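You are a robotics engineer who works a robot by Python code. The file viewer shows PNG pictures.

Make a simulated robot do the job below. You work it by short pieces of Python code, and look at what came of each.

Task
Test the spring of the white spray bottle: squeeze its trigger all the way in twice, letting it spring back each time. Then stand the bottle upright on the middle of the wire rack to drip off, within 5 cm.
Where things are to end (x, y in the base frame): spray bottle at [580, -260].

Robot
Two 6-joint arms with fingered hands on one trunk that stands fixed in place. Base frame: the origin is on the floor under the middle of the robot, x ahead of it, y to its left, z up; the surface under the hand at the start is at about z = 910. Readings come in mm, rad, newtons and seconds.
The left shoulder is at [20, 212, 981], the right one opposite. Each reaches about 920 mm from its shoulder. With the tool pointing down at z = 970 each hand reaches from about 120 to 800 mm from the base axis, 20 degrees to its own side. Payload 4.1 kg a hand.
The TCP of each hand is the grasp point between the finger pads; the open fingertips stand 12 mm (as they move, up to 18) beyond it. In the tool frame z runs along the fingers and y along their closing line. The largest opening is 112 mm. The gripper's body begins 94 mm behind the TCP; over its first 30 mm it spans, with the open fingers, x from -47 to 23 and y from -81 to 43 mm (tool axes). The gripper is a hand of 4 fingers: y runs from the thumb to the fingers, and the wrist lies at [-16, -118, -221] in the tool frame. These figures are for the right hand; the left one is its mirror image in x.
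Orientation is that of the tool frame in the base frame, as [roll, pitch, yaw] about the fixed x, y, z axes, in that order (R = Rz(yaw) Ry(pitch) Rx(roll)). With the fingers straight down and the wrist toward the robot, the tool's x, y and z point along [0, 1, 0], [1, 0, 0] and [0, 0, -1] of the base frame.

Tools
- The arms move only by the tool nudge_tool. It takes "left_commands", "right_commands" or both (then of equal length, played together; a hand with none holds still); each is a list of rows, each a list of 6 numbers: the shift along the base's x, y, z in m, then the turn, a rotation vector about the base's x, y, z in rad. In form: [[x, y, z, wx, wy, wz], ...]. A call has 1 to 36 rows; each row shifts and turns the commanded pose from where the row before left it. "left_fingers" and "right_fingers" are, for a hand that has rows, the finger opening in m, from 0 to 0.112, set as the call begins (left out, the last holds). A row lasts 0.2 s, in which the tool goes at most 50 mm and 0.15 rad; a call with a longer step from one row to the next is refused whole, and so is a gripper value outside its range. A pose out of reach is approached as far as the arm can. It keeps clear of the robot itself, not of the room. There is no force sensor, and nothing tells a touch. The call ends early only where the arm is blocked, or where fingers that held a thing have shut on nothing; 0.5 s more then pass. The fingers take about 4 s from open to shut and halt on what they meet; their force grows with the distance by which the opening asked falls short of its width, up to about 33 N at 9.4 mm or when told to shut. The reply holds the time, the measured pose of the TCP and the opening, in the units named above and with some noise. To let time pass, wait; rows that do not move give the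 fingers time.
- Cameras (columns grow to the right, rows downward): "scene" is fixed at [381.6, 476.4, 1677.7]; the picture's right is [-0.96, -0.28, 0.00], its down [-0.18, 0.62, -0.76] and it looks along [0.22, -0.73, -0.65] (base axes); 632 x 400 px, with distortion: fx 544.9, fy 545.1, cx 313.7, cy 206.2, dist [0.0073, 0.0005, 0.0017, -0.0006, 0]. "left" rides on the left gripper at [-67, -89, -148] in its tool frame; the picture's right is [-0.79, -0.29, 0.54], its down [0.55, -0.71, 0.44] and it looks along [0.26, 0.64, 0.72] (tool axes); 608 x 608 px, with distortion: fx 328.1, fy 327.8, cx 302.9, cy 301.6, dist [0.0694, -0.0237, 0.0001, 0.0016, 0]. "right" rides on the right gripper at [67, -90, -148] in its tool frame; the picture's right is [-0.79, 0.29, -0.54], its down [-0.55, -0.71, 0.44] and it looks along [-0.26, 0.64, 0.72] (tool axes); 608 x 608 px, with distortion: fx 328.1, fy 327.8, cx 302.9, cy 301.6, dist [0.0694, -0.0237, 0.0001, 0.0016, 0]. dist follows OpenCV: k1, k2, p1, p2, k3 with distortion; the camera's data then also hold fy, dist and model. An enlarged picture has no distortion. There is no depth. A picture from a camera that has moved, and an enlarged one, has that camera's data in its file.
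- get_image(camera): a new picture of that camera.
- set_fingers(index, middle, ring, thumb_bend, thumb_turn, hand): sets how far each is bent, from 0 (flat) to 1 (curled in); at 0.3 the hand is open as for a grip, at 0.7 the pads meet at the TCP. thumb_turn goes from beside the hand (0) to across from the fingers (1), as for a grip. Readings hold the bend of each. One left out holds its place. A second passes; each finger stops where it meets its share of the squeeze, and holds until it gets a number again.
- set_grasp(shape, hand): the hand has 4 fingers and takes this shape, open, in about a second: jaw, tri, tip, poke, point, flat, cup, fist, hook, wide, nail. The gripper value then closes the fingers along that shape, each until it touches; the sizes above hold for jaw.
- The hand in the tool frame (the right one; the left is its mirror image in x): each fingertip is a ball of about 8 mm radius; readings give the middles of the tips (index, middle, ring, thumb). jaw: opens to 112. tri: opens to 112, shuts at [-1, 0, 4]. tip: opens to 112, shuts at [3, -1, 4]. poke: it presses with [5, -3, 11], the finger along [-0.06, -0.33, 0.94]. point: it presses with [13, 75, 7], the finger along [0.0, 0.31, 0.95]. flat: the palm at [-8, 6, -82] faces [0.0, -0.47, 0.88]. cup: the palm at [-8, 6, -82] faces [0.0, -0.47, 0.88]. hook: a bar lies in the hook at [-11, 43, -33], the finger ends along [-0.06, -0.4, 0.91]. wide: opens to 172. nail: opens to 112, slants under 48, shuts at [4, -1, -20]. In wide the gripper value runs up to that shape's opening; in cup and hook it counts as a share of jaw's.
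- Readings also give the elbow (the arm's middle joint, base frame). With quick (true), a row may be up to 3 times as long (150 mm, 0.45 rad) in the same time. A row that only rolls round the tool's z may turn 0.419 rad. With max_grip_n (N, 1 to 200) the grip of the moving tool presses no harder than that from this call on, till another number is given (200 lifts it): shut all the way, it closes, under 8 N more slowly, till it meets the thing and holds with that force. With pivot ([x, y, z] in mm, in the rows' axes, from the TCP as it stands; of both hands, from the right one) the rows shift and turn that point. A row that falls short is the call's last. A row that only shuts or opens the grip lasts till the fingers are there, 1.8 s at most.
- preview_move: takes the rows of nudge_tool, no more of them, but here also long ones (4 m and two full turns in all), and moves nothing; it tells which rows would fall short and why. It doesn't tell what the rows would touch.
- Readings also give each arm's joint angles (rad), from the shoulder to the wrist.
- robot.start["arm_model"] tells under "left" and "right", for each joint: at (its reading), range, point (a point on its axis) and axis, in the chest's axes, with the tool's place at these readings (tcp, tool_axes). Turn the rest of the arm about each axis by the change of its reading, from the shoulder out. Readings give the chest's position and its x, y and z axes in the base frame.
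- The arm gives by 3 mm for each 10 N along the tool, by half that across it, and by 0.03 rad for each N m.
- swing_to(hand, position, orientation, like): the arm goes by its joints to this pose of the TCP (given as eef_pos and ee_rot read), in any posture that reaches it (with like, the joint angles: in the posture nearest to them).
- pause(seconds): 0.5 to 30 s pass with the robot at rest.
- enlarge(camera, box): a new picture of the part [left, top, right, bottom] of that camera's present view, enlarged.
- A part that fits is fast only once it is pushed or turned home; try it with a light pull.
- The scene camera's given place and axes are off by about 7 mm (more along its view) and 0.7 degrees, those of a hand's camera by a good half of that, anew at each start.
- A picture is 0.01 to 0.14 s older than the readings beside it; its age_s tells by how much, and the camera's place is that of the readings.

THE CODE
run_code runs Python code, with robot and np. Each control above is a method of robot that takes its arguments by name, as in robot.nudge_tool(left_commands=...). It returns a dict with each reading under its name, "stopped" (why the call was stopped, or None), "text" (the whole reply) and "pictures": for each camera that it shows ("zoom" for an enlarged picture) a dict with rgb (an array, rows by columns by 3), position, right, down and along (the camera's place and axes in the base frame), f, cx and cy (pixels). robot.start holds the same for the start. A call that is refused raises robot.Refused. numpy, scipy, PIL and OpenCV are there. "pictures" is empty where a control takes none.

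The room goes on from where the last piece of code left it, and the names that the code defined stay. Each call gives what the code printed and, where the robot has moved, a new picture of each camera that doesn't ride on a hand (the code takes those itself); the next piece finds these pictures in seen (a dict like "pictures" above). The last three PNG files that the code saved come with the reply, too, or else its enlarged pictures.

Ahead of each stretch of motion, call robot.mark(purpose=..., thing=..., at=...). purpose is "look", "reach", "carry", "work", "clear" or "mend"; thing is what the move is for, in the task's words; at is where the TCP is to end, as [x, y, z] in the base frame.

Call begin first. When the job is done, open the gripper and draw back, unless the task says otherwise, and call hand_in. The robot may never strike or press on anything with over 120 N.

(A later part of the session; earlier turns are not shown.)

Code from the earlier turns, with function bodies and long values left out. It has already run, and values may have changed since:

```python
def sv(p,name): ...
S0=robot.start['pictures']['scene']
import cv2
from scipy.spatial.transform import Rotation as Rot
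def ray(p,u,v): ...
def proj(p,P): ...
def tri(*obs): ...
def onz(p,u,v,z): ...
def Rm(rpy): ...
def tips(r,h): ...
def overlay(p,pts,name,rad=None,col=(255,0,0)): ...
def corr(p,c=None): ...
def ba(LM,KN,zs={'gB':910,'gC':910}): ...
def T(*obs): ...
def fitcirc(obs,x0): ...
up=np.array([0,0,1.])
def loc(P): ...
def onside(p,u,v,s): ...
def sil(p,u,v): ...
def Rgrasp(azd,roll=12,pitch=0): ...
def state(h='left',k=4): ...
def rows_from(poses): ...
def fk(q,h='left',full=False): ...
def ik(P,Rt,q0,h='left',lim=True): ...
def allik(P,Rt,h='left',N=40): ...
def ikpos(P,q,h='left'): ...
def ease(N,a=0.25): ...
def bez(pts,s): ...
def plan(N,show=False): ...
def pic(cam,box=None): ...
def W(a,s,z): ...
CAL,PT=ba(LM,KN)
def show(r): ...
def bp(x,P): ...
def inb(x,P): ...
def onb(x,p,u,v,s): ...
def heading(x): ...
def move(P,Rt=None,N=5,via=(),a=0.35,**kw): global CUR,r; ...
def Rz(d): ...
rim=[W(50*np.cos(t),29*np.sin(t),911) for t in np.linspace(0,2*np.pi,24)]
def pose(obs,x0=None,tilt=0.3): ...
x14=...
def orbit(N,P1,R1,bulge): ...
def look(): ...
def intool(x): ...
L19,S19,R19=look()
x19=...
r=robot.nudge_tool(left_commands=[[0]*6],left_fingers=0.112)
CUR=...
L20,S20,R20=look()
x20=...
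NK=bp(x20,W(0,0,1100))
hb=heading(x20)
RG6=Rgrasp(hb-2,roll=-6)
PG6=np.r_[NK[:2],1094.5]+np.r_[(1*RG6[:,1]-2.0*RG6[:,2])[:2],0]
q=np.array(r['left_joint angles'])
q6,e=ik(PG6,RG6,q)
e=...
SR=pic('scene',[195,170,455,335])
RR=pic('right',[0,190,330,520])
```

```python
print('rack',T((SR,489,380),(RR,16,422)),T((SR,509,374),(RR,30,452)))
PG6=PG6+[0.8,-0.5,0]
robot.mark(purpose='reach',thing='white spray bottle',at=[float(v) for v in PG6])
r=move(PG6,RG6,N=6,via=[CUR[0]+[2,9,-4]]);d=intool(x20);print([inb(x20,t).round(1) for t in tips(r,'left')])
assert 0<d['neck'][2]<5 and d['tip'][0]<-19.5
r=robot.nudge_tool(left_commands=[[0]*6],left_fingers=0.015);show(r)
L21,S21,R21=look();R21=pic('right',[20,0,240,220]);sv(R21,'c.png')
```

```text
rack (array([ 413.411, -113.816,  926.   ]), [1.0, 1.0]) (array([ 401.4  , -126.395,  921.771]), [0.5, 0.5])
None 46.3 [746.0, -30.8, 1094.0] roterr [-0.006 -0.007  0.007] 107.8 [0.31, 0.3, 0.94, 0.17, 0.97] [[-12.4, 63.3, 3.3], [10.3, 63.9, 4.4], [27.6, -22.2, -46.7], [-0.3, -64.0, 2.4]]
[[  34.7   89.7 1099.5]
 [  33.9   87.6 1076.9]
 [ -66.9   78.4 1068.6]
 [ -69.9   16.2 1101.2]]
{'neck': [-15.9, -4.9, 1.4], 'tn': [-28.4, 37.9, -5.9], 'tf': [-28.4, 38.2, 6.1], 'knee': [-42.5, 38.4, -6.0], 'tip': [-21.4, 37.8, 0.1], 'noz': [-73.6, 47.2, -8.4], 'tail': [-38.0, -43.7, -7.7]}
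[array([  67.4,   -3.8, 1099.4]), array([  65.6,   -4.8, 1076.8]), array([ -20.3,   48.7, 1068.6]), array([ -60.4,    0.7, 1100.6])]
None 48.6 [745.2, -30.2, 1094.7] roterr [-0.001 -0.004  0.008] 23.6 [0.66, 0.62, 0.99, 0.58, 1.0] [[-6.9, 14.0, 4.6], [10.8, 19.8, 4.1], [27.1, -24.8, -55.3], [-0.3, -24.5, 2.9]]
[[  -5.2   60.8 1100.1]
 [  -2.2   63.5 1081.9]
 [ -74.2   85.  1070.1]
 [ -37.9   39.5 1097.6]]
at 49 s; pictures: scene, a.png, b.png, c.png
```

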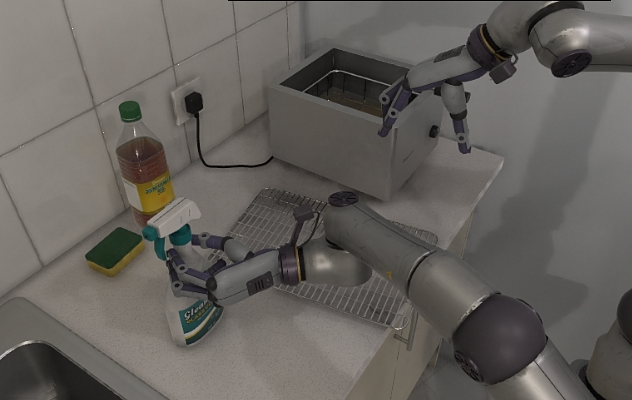

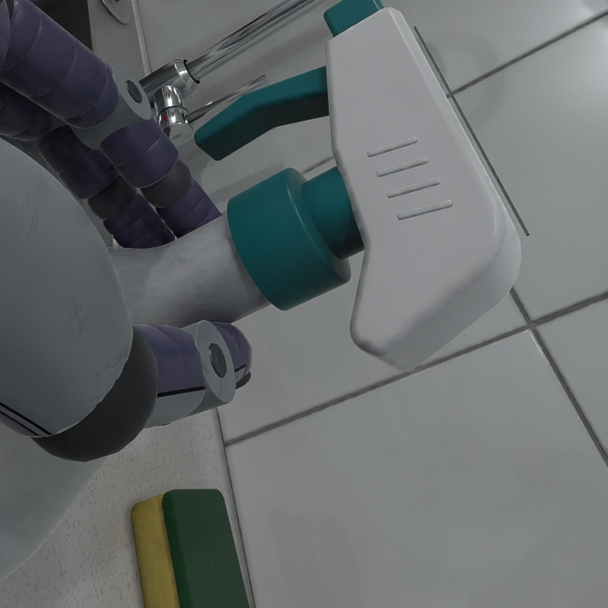

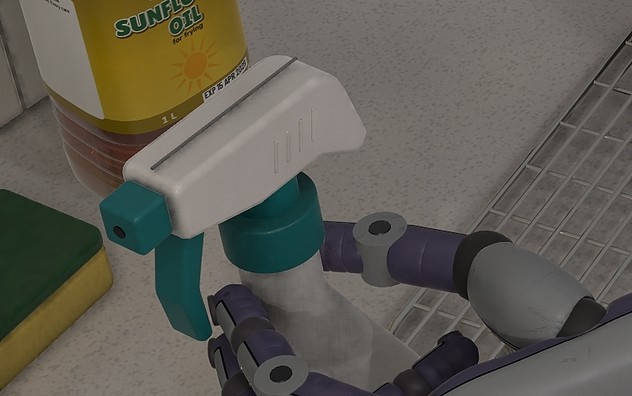

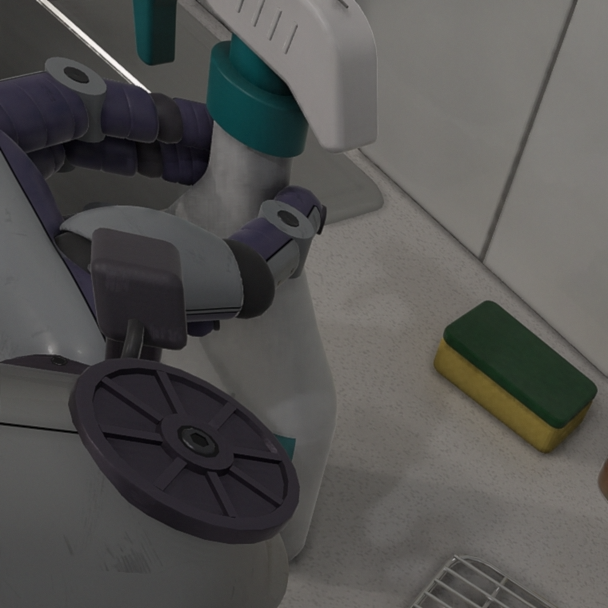

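```python
x21=pose([('grb',L21,528,235),('grf',L21,415,27),('r4b',L21,399,217),('r4t',L21,452,204),('r1b',L21,368,154),('grb',S21,296,58),('grf',S21,152,168),('r4b',S21,313,139),('r1b',S21,276,173),('r4b',R21,285,53),('r4t',R21,296,23),('r1b',R21,238,12)],x0=x14);intool(x21)
N=6;e=np.diff(ease(N,0.35));rr=[[float(v) for v in np.r_[np.array([-.04,-.05,.07])*k,0,0,0]] for k in e]
PU=CUR[0]+[-4,-4,52]
t=robot.preview_move(left_commands=rows_from([(CUR[0]+(PU-CUR[0])*s,CUR[1]) for s in ease(N,.35)]),right_commands=rr)['text'];print(t);assert 'short' not in t
robot.mark(purpose='carry',thing='white spray bottle',at=[580.,-260.,1110.])
r=move(PU,N=N,right_commands=rr);print(r['right_eef_pos'])
L22=pic('left',[200,230,520,550]);sv(L22,'a.png');S22=pic('scene',[80,160,280,350]);sv(S22,'b.png');R22=pic('right');sv(R22,'c.png')
```

```text
neck [ 744.009  -36.311 1100.321] heading 76.3 up [-0.    -0.002  1.   ] base [744.039 -35.98  910.322] res 1.3 off [-0.398  1.508 -0.005]
{'neck': [-14.9, -7.8, 0.4], 'tn': [-27.5, 35.1, -5.7], 'tf': [-27.5, 35.1, 6.3], 'knee': [-41.7, 35.6, -5.6], 'tip': [-20.4, 34.8, 0.3], 'noz': [-72.8, 44.3, -7.5], 'tail': [-37.0, -46.4, -9.5]}
every row is in reach
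left fingertips at the last pose, as now bent (base frame): [[749.0, -23.0, 1151.0], [750.0, -19.0, 1133.0], [682.0, -49.0, 1122.0], [739.0, -60.0, 1149.0]]
right fingertips at the last pose, as now bent (base frame): [[451.0, -311.0, 1280.0], [448.0, -334.0, 1280.0], [444.0, -356.0, 1284.0], [324.0, -301.0, 1282.0]]
None 50.3 [741.2, -35.2, 1147.0] roterr [-0.004 -0.004 -0.   ] 22.7 [0.65, 0.63, 1.0, 0.58, 1.0] [[-6.7, 15.0, 4.0], [11.1, 17.7, 3.9], [26.5, -24.0, -63.4], [2.1, -23.2, 1.9]]
[[ -11.    60.6 1152.1]
 [ -10.3   61.  1134.1]
 [ -84.3   91.3 1122.9]
 [ -44.    39.9 1147.4]]
[388.8, -312.3, 1284.8]
at 50 s; pictures: scene, a.png, b.png, c.png
```

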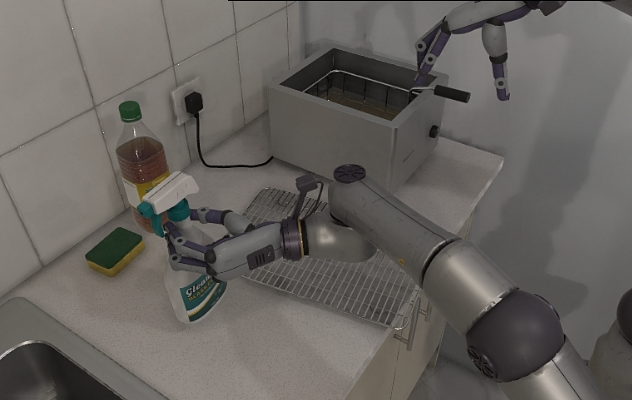

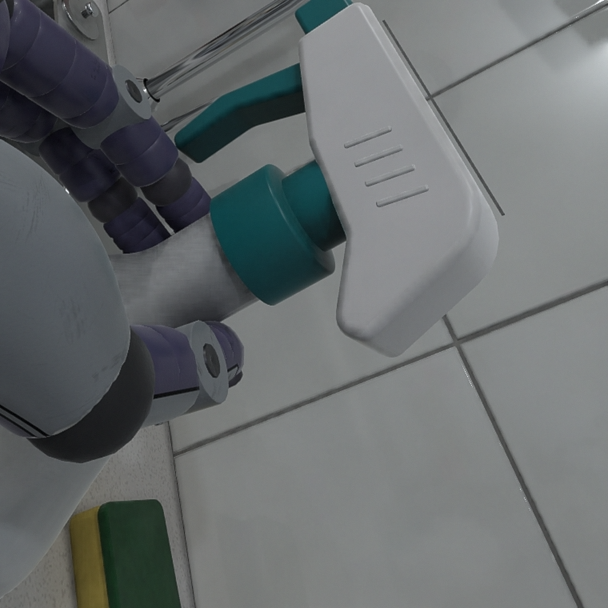

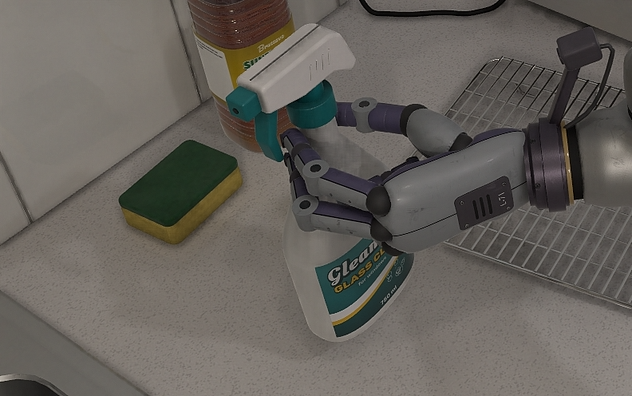

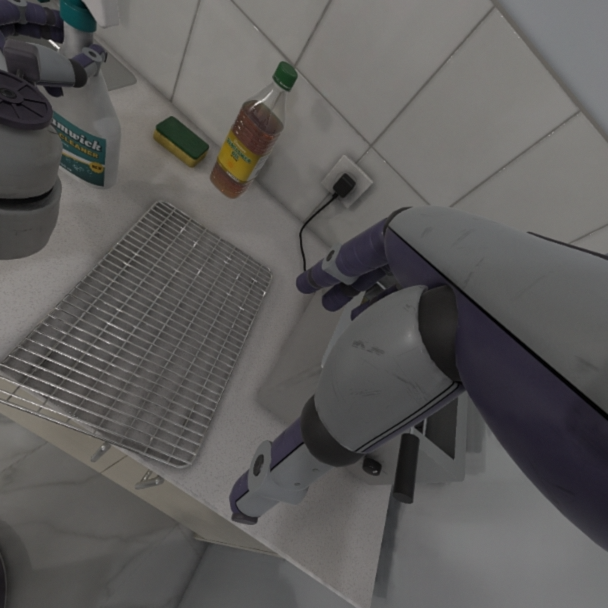

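```python
x22=pose([('grb',L22,504,215),('grf',L22,383,21),('r4b',L22,377,205),('r4t',L22,428,188),('r1b',L22,346,146),('grb',S22,320,25),('grf',S22,251,77),('ml',S22,388,297),('new',R22,97,167),('ltr',R22,106,139),('lbr',R22,104,185)],x0=x14);intool(x22)
print(np.array([bp(x22,P)[2] for P in rim]).round())
cs=[T((S0,263,188),(R22,271,270)),T((S0,207,263),(R22,160,201)),T((S0,437,236),(R22,188,466))];print(cs)
cn=np.array([onz(corr(S0),*uv,923) for uv in[(263,188),(207,263),(402,329),(437,236)]]);print(cn,cn.mean(0))
```

```text
neck [ 740.083  -39.608 1148.003] heading 76.2 up [0.    0.057 0.998] base [740.081 -50.431 958.311] res 1.9 off [-0.242  1.829  0.337]
{'neck': [-10.5, -5.2, -0.1], 'tn': [-20.7, 38.3, -6.5], 'tf': [-20.8, 38.4, 5.5], 'knee': [-34.8, 39.6, -6.6], 'tip': [-13.7, 37.7, -0.4], 'noz': [-65.4, 50.0, -9.0], 'tail': [-34.5, -42.5, -10.1]}
[957. 957. 957. 957. 958. 958. 959. 960. 961. 961. 962. 962. 962. 962. 962. 961. 961. 960. 959. 958. 958. 957. 957. 957.]
[(array([ 766.67 , -406.632,  923.183]), [1.3, 1.3]), (array([ 788.177, -162.093,  924.392]), [0.1, 0.1]), (array([ 377.85 , -363.737,  922.626]), [0.1, 0.1])]
[[ 768.091 -408.308  923.   ]
 [ 789.04  -163.345  923.   ]
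 [ 406.602 -117.57   923.   ]
 [ 377.791 -363.305  923.   ]] [ 585.381 -263.132  923.   ]
at 50 s; pictures: none, as the robot has not moved
```

```python
u=Rot.from_rotvec(x22[3:]).as_matrix()[:,2];Rc=Rz(-39)@Rot.from_rotvec(np.cross(u,up)).as_matrix()
B=bp(x22,W(0,0,910));Bn=np.array([581,-261,942.])
P7=Bn+Rc@(CUR[0]-B);R7=Rc@CUR[1];print(P7)
t=robot.preview_move(left_commands=rows_from([CUR,(P7,R7),(P7-[0,0,18],R7),(P7-[0,0,18]-130*R7[:,2],R7)]))['text'];print(t);assert t.startswith('every')
r=move(P7,R7,N=15,via=[(CUR[0]+P7)/2+[0,0,22]],a=0.4)
L23=pic('left',[200,230,520,550]);sv(L23,'a.png');S23=pic('scene',[230,110,420,300]);sv(S23,'b.png');R23=pic('right',[60,120,340,400]);sv(R23,'c.png')
```

```text
[ 583.731 -260.085 1130.633]
every row is in reach
left fingertips at the last pose, as now bent (base frame): [[520.0, -149.0, 1120.0], [522.0, -148.0, 1102.0], [447.0, -120.0, 1089.0], [488.0, -170.0, 1113.0]]
None 53.7 [583.1, -258.6, 1130.0] roterr [-0.004 -0.     0.002] 22.3 [0.65, 0.64, 1.0, 0.57, 1.0] [[-6.7, 15.0, 4.0], [10.9, 15.6, 2.4], [26.5, -24.0, -63.4], [-1.4, -23.7, 1.9]]
[[-276.6  -16.4 1135.9]
 [-276.8  -14.6 1118.3]
 [-312.7   53.9 1105.5]
 [-315.3  -11.7 1132.6]]
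at 54 s; pictures: scene, a.png, b.png, c.png
```

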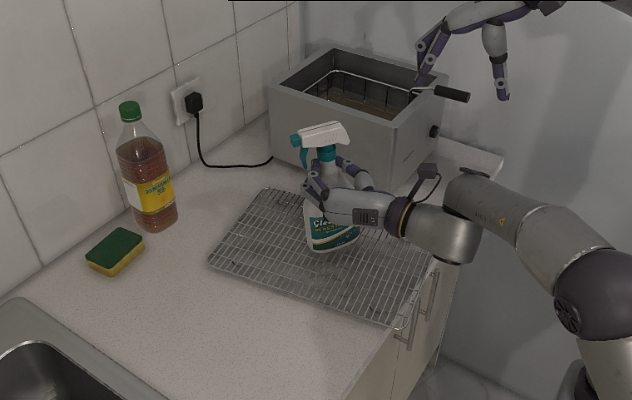

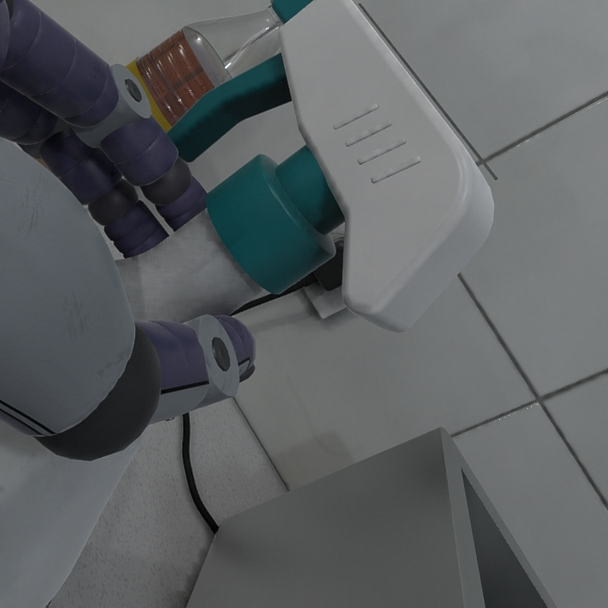

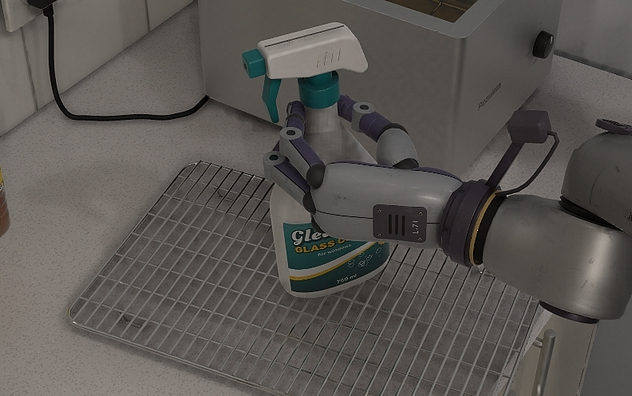

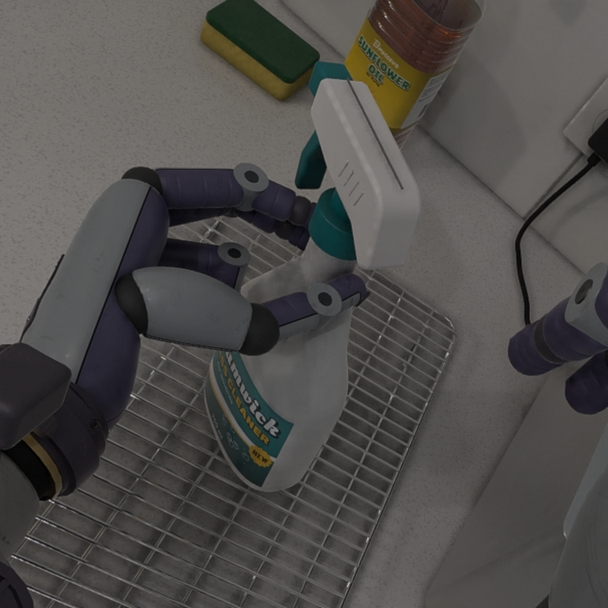

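```python
x23=pose([('grb',L23,496,179),('grf',L23,360,4),('r4b',L23,372,181),('r4t',L23,421,159),('r1b',L23,335,126),('grb',S23,340,26),('grf',S23,265,46),('ml',S23,347,279),('new',R23,260,458),('ltr',R23,294,425),('lbr',R23,261,486),('grb',R23,402,188),('grf',R23,349,82),('r4b',R23,354,205)],x0=np.r_[-215,-200,30,0,0,0.]);intool(x23)
print(np.array([bp(x23,P)[2] for P in rim]).round())
```

```text
neck [ 580.159 -259.813 1130.489] heading 38.5 up [0.066 0.079 0.995] base [ 567.545 -274.751  941.497] res 2.3 off [0.378 2.316 2.362]
{'neck': [-10.3, -2.6, -1.1], 'tn': [-15.9, 41.5, -8.5], 'tf': [-16.3, 41.9, 3.5], 'knee': [-29.8, 44.2, -9.1], 'tip': [-9.2, 40.4, -2.3], 'noz': [-59.1, 57.6, -12.4], 'tail': [-37.7, -37.6, -11.1]}
[937. 937. 938. 939. 940. 941. 942. 944. 945. 946. 947. 947. 948. 947. 947. 946. 945. 943. 942. 941. 939. 938. 938. 937.]
at 54 s; pictures: none, as the robot has not moved
```

```python
u=Rot.from_rotvec(x23[3:]).as_matrix()[:,2];Rc=Rot.from_rotvec(np.cross(u,up)).as_matrix()
B=bp(x23,W(0,0,910));Bn=np.array([580,-261,925.5])
P8=Bn+Rc@(CUR[0]-B);R8_=Rc@CUR[1];print(P8)
t=robot.preview_move(left_commands=rows_from([CUR,(P8,R8_),(P8-130*R8_[:,2],R8_)]))['text'];print(t);assert t.startswith('every')
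robot.mark(purpose='carry',thing='white spray bottle',at=[float(v) for v in P8])
r=move(P8,R8_,N=7,via=[CUR[0]-[0,0,4]])
L24=pic('left',[200,200,520,520]);sv(L24,'a.png');S24=pic('scene',[230,110,420,300]);sv(S24,'b.png');R24=pic('right',[60,120,340,400]);sv(R24,'c.png')
```

```text
[ 583.578 -261.265 1115.859]
every row is in reach
left fingertips at the last pose, as now bent (base frame): [[520.0, -151.0, 1128.0], [520.0, -148.0, 1110.0], [449.0, -119.0, 1094.0], [488.0, -172.0, 1120.0]]
None 55.6 [584.4, -260.4, 1117.2] roterr [-0.008  0.001  0.003] 21.6 [0.65, 0.64, 1.0, 0.57, 1.0] [[-6.7, 15.0, 4.0], [11.1, 15.4, 3.7], [26.5, -24.0, -63.4], [-1.4, -23.7, 1.9]]
[[-277.4  -18.7 1124.4]
 [-276.1  -17.9 1106.7]
 [-310.5   52.  1091.6]
 [-315.6  -14.  1117.5]]
at 56 s; pictures: scene, a.png, b.png, c.png
```

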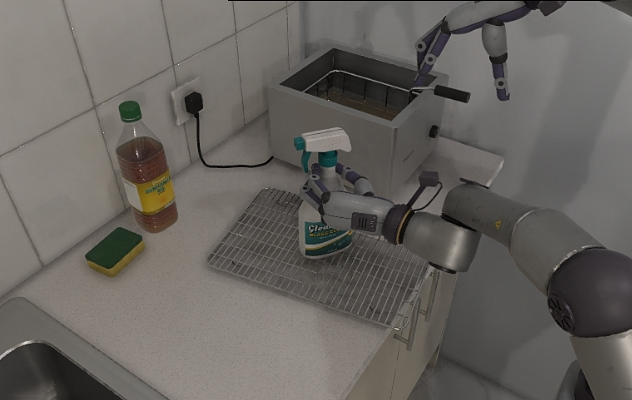

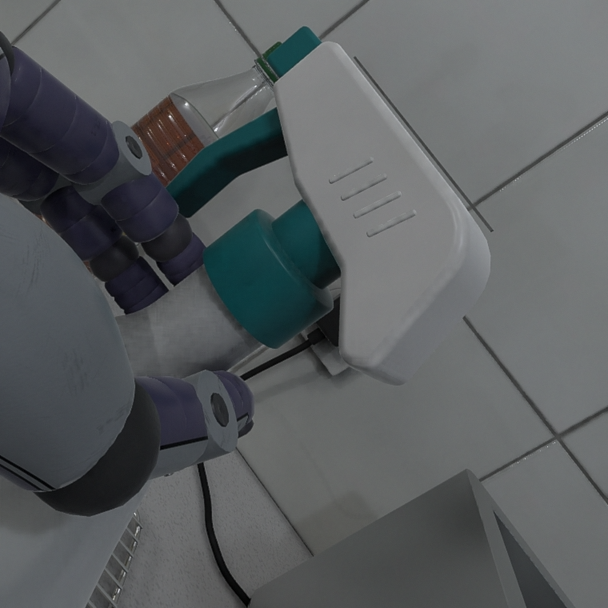

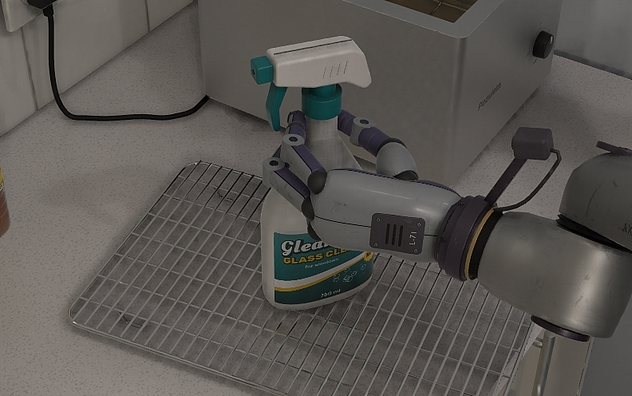

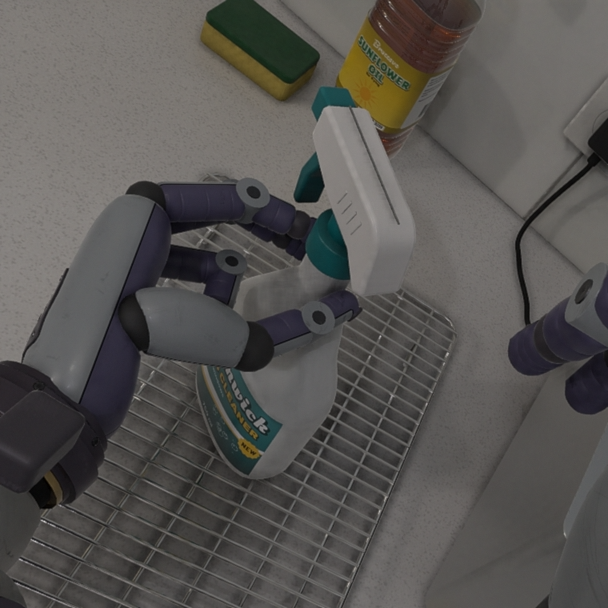

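```python
x24=pose([('grb',L24,492,231),('grf',L24,355,58),('r4b',L24,368,235),('r4t',L24,416,213),('r1b',L24,330,181),('grb',S24,348,39),('grf',S24,273,53),('ml',S24,331,294),('new',R24,249,449),('ltr',R24,283,424),('lbr',R24,249,475),('grb',R24,398,222),('grf',R24,351,110),('r4b',R24,352,235)],x0=x23);intool(x24)
print(np.array([bp(x24,P)[2] for P in rim]).round())
Sa=pic('scene',[280,210,385,276])
r=move(CUR[0]-[0,0,3.5],N=2)
Sb=pic('scene',[280,210,385,276]);sv(Sb,'b.png');L25=pic('left',[200,200,520,520]);sv(L25,'a.png')
def shift(a,b,box):
    l,t,rr_,bb=box;g=lambda p:cv2.cvtColor(np.ascontiguousarray(p['rgb']),cv2.COLOR_RGB2GRAY)
    m=cv2.matchTemplate(g(b),g(a)[t:bb,l:rr_],cv2.TM_CCOEFF_NORMED);_,v,_,xy=cv2.minMaxLoc(m);return xy[0]-l,xy[1]-t,round(v,2)
print('label px',shift(Sa,Sb,(180,170,400,260)),'px per mm',proj(corr(Sa),bp(x24,PT['ml'])-up)-proj(corr(Sa),bp(x24,PT['ml'])),'in hand',shift(L24,L25,(210,200,340,350)))
```

```text
neck [ 581.218 -261.51  1117.003] heading 38.7 up [-0.004  0.019  1.   ] base [ 582.025 -265.126  927.039] res 2.3 off [0.678 2.347 2.366]
{'neck': [-9.9, -2.7, -1.5], 'tn': [-15.2, 41.5, -9.1], 'tf': [-15.8, 41.8, 2.9], 'knee': [-29.0, 44.2, -9.8], 'tip': [-8.5, 40.3, -2.7], 'noz': [-58.2, 57.7, -13.6], 'tail': [-37.3, -37.5, -11.8]}
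[928. 927. 927. 927. 927. 927. 928. 928. 928. 928. 928. 928. 929. 929. 929. 929. 929. 929. 928. 928. 928. 928. 928. 928.]
None 56.3 [584.2, -259.9, 1116.7] roterr [-0.009 -0.002  0.001] 22.1 [0.65, 0.64, 1.0, 0.57, 1.0] [[-6.7, 15.0, 4.0], [10.5, 15.6, 2.6], [26.5, -24.0, -63.4], [-1.2, -23.7, 2.5]]
[[-277.2  -18.2 1124. ]
 [-275.7  -16.4 1106.9]
 [-310.2   52.5 1090.9]
 [-315.4  -14.  1116.7]]
label px (0, 0, 0.99) px per mm [[-0.061  2.238]] in hand (2, 0, 0.99)
at 56 s; pictures: scene, b.png, a.png
```

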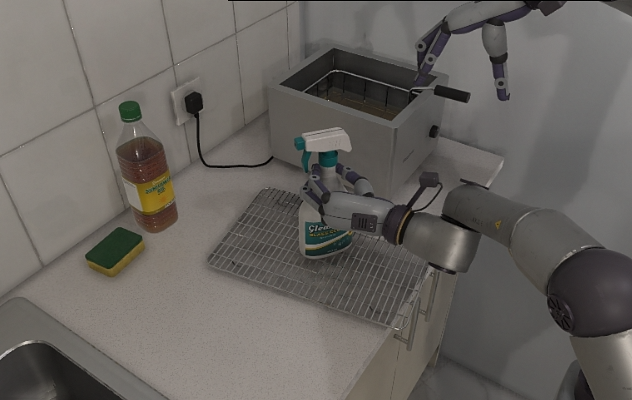

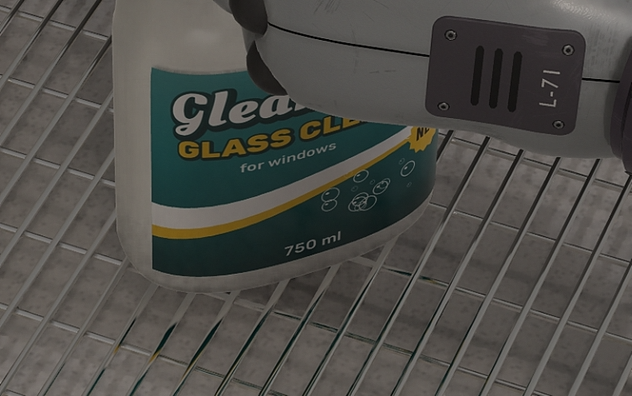

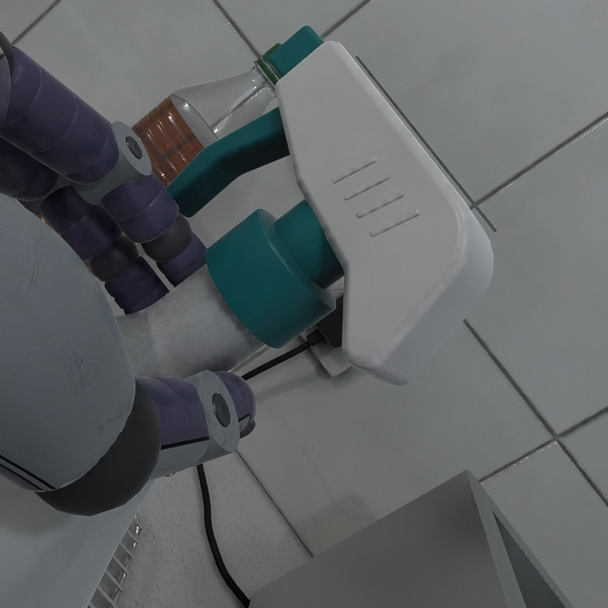

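```python
PE=CUR[0]-150*CUR[1][:,2]+[0,0,25]
robot.mark(purpose='clear',thing='white spray bottle',at=[float(v) for v in PE])
r=robot.nudge_tool(left_commands=[[0]*6],left_fingers=0.038);show(r)
if r['stopped']: CUR=(np.array(r['left_eef_pos']),Rm(r['left_ee_rot']))
print([inb(x24,t).round(1) for t in tips(r,'left')])
L26=pic('left',[200,200,520,520]);sv(L26,'a.png');S26=pic('scene',[270,120,400,202]);sv(S26,'b.png');R26=pic('right',[140,150,280,290]);sv(R26,'c.png')
```

```text
None 57.7 [583.9, -259.7, 1110.0] roterr [ 0.001 -0.     0.001] 39.7 [0.57, 0.56, 0.94, 0.55, 1.0] [[-7.9, 26.3, 5.1], [11.1, 26.6, 4.5], [27.3, -22.0, -45.8], [0.1, -28.0, 3.0]]
[[-266.2  -19.8 1119. ]
 [-264.9  -18.5 1100.1]
 [-309.2   35.4 1083.3]
 [-319.8  -13.8 1108.3]]
[array([  28.9,   -6.5, 1102.2]), array([  30.4,   -4.9, 1083.3]), array([ -15.7,   47.7, 1067. ]), array([ -24.7,   -2.2, 1091.1])]
at 58 s; pictures: scene, a.png, b.png, c.png
```

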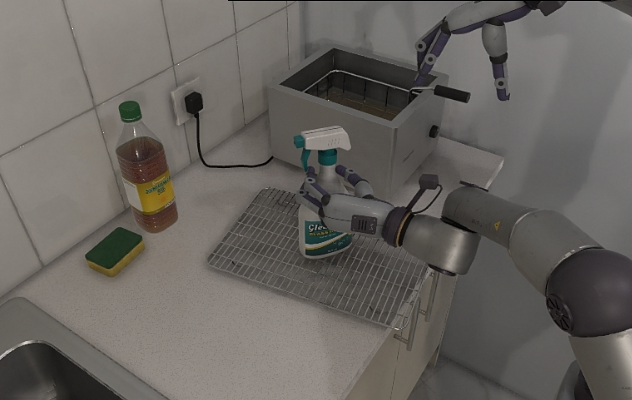

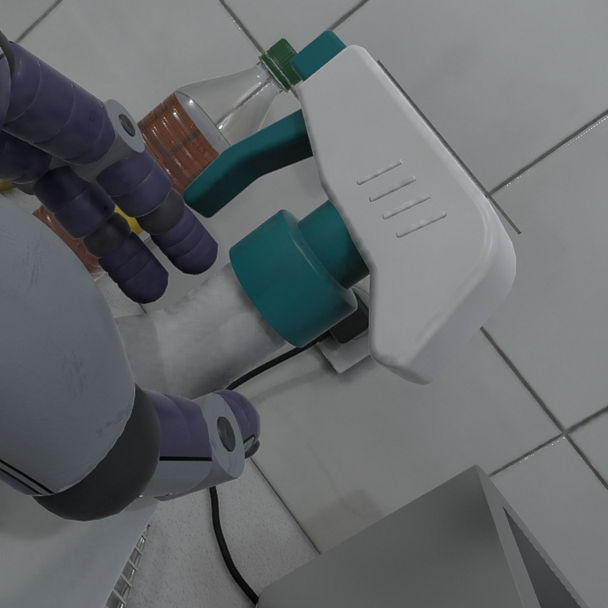

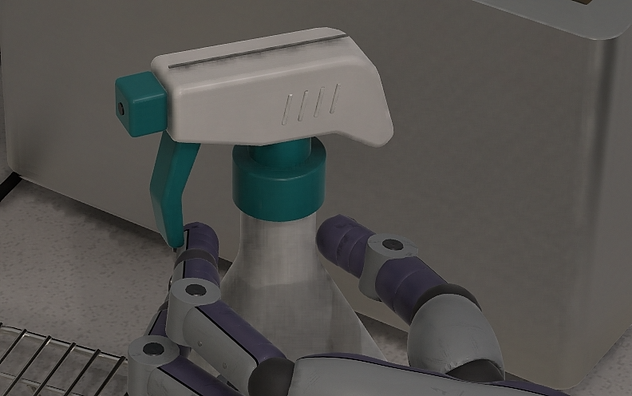

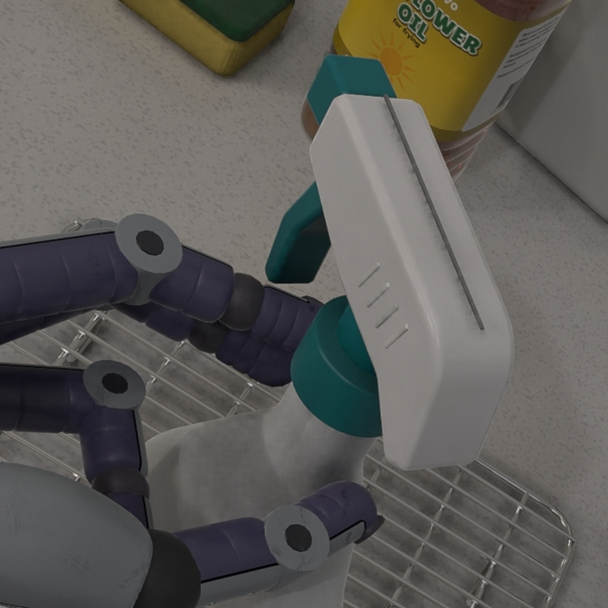

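```python
zt=CUR[1][:,2].copy();zt[2]=0;yt=CUR[1][:,1].copy();yt[2]=0
r=move(CUR[0]-40*zt-2*yt,N=4,via=[CUR[0]-8*zt-3*yt])
r=move(PE,N=8,left_fingers=0.112)
r=robot.pause(seconds=1.0);show(r)
L27=pic('left');sv(L27,'a.png');S27=pic('scene',[230,110,420,300]);sv(S27,'b.png');R27=pic('right',[60,120,340,400]);sv(R27,'c.png')
```

```text
None 58.9 [557.2, -230.1, 1112.3] roterr [-0.    -0.001  0.001] 40.0 [0.56, 0.56, 0.94, 0.55, 1.0] [[-8.1, 26.1, 4.1], [11.1, 26.6, 4.5], [27.3, -22.0, -45.8], [0.1, -28.0, 3.0]]
[[-267.3   21.1 1121.6]
 [-265.8   21.3 1102.4]
 [-310.2   75.2 1085.6]
 [-320.7   26.  1110.6]]
None 60.9 [493.9, -140.5, 1141.0] roterr [-0.    -0.001  0.001] 110.0 [0.3, 0.3, 0.94, 0.25, 0.97] [[-12.0, 63.8, 2.4], [11.3, 63.4, 3.4], [27.3, -22.0, -45.8], [-0.6, -64.4, 1.4]]
[[-219.4  129.4 1156.2]
 [-218.6  129.2 1132.9]
 [-299.7  184.4 1114.3]
 [-346.5  139.2 1138.2]]
None 61.9 [493.9, -140.6, 1141.2] roterr [-0.    -0.001  0.001] 110.0 [0.3, 0.3, 0.94, 0.25, 0.97] [[-12.0, 63.8, 2.4], [11.3, 63.4, 3.4], [27.3, -22.0, -45.8], [-0.6, -64.4, 1.4]]
[[-219.4  129.3 1156.4]
 [-218.7  129.1 1133.1]
 [-299.8  184.3 1114.5]
 [-346.5  139.1 1138.4]]
at 62 s; pictures: scene, a.png, b.png, c.png
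```

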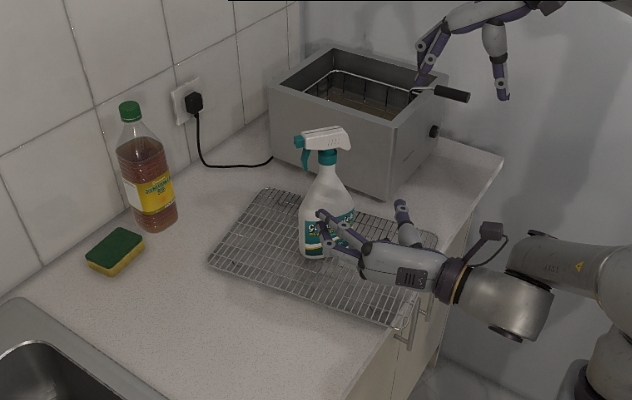

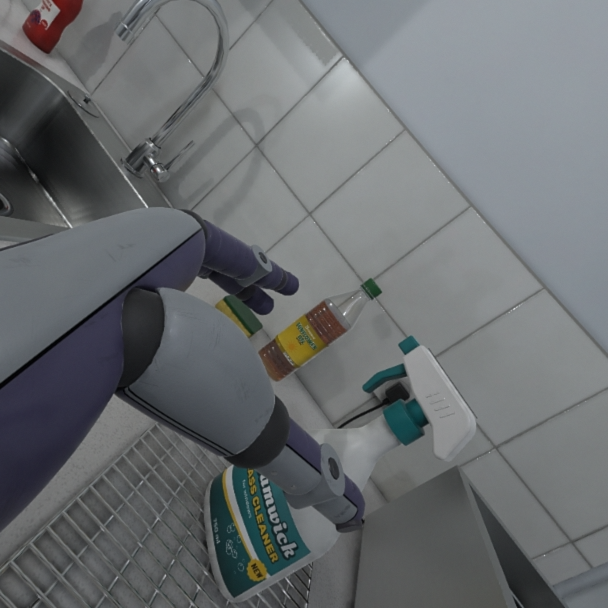

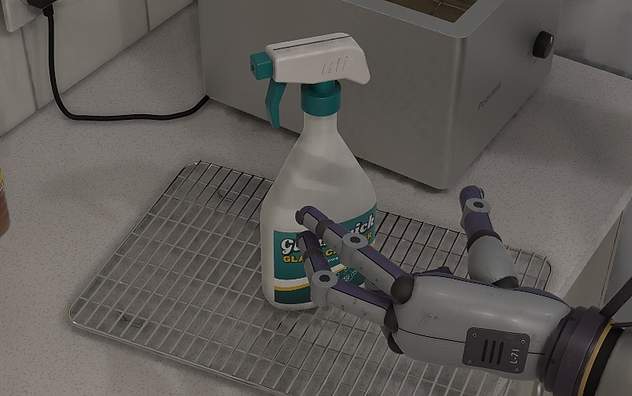

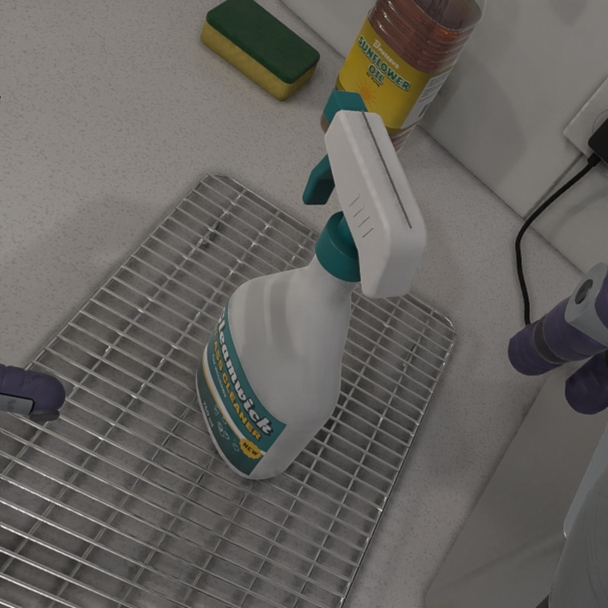

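```python
x27=pose([('grb',S27,347,36),('grf',S27,273,49),('new',R27,251,450),('ltr',R27,287,425),('lbr',R27,249,476),('grb',R27,410,227),('grf',R27,363,114),('r4b',R27,364,239),('new',L27,257,571),('ml',L27,216,531)],x0=x24)
print('off target',np.linalg.norm(bp(x27,W(0,0,910))[:2]-[580,-260]))
SE=pic('scene')
for nm,b in dict(sponge=(82,225,140,278),oil=(112,98,172,180),rack=(205,235,250,275),fryer=(265,70,340,170)).items(): print(nm,shift(S0,SE,b))
```

```text
neck [ 583.101 -265.896 1115.605] heading 39.2 up [ 0.006 -0.006  1.   ] base [ 582.052 -264.817  925.611] res 1.5 off [ 0.566  1.202 -0.384]
off target 5.235636019340383
sponge (0, 0, 0.98)
oil (0, 0, 0.99)
rack (0, 0, 0.98)
fryer (0, 0, 0.75)
at 62 s; pictures: none, as the robot has not moved
```

Request:
hand_in()

```text
Handed in.
```

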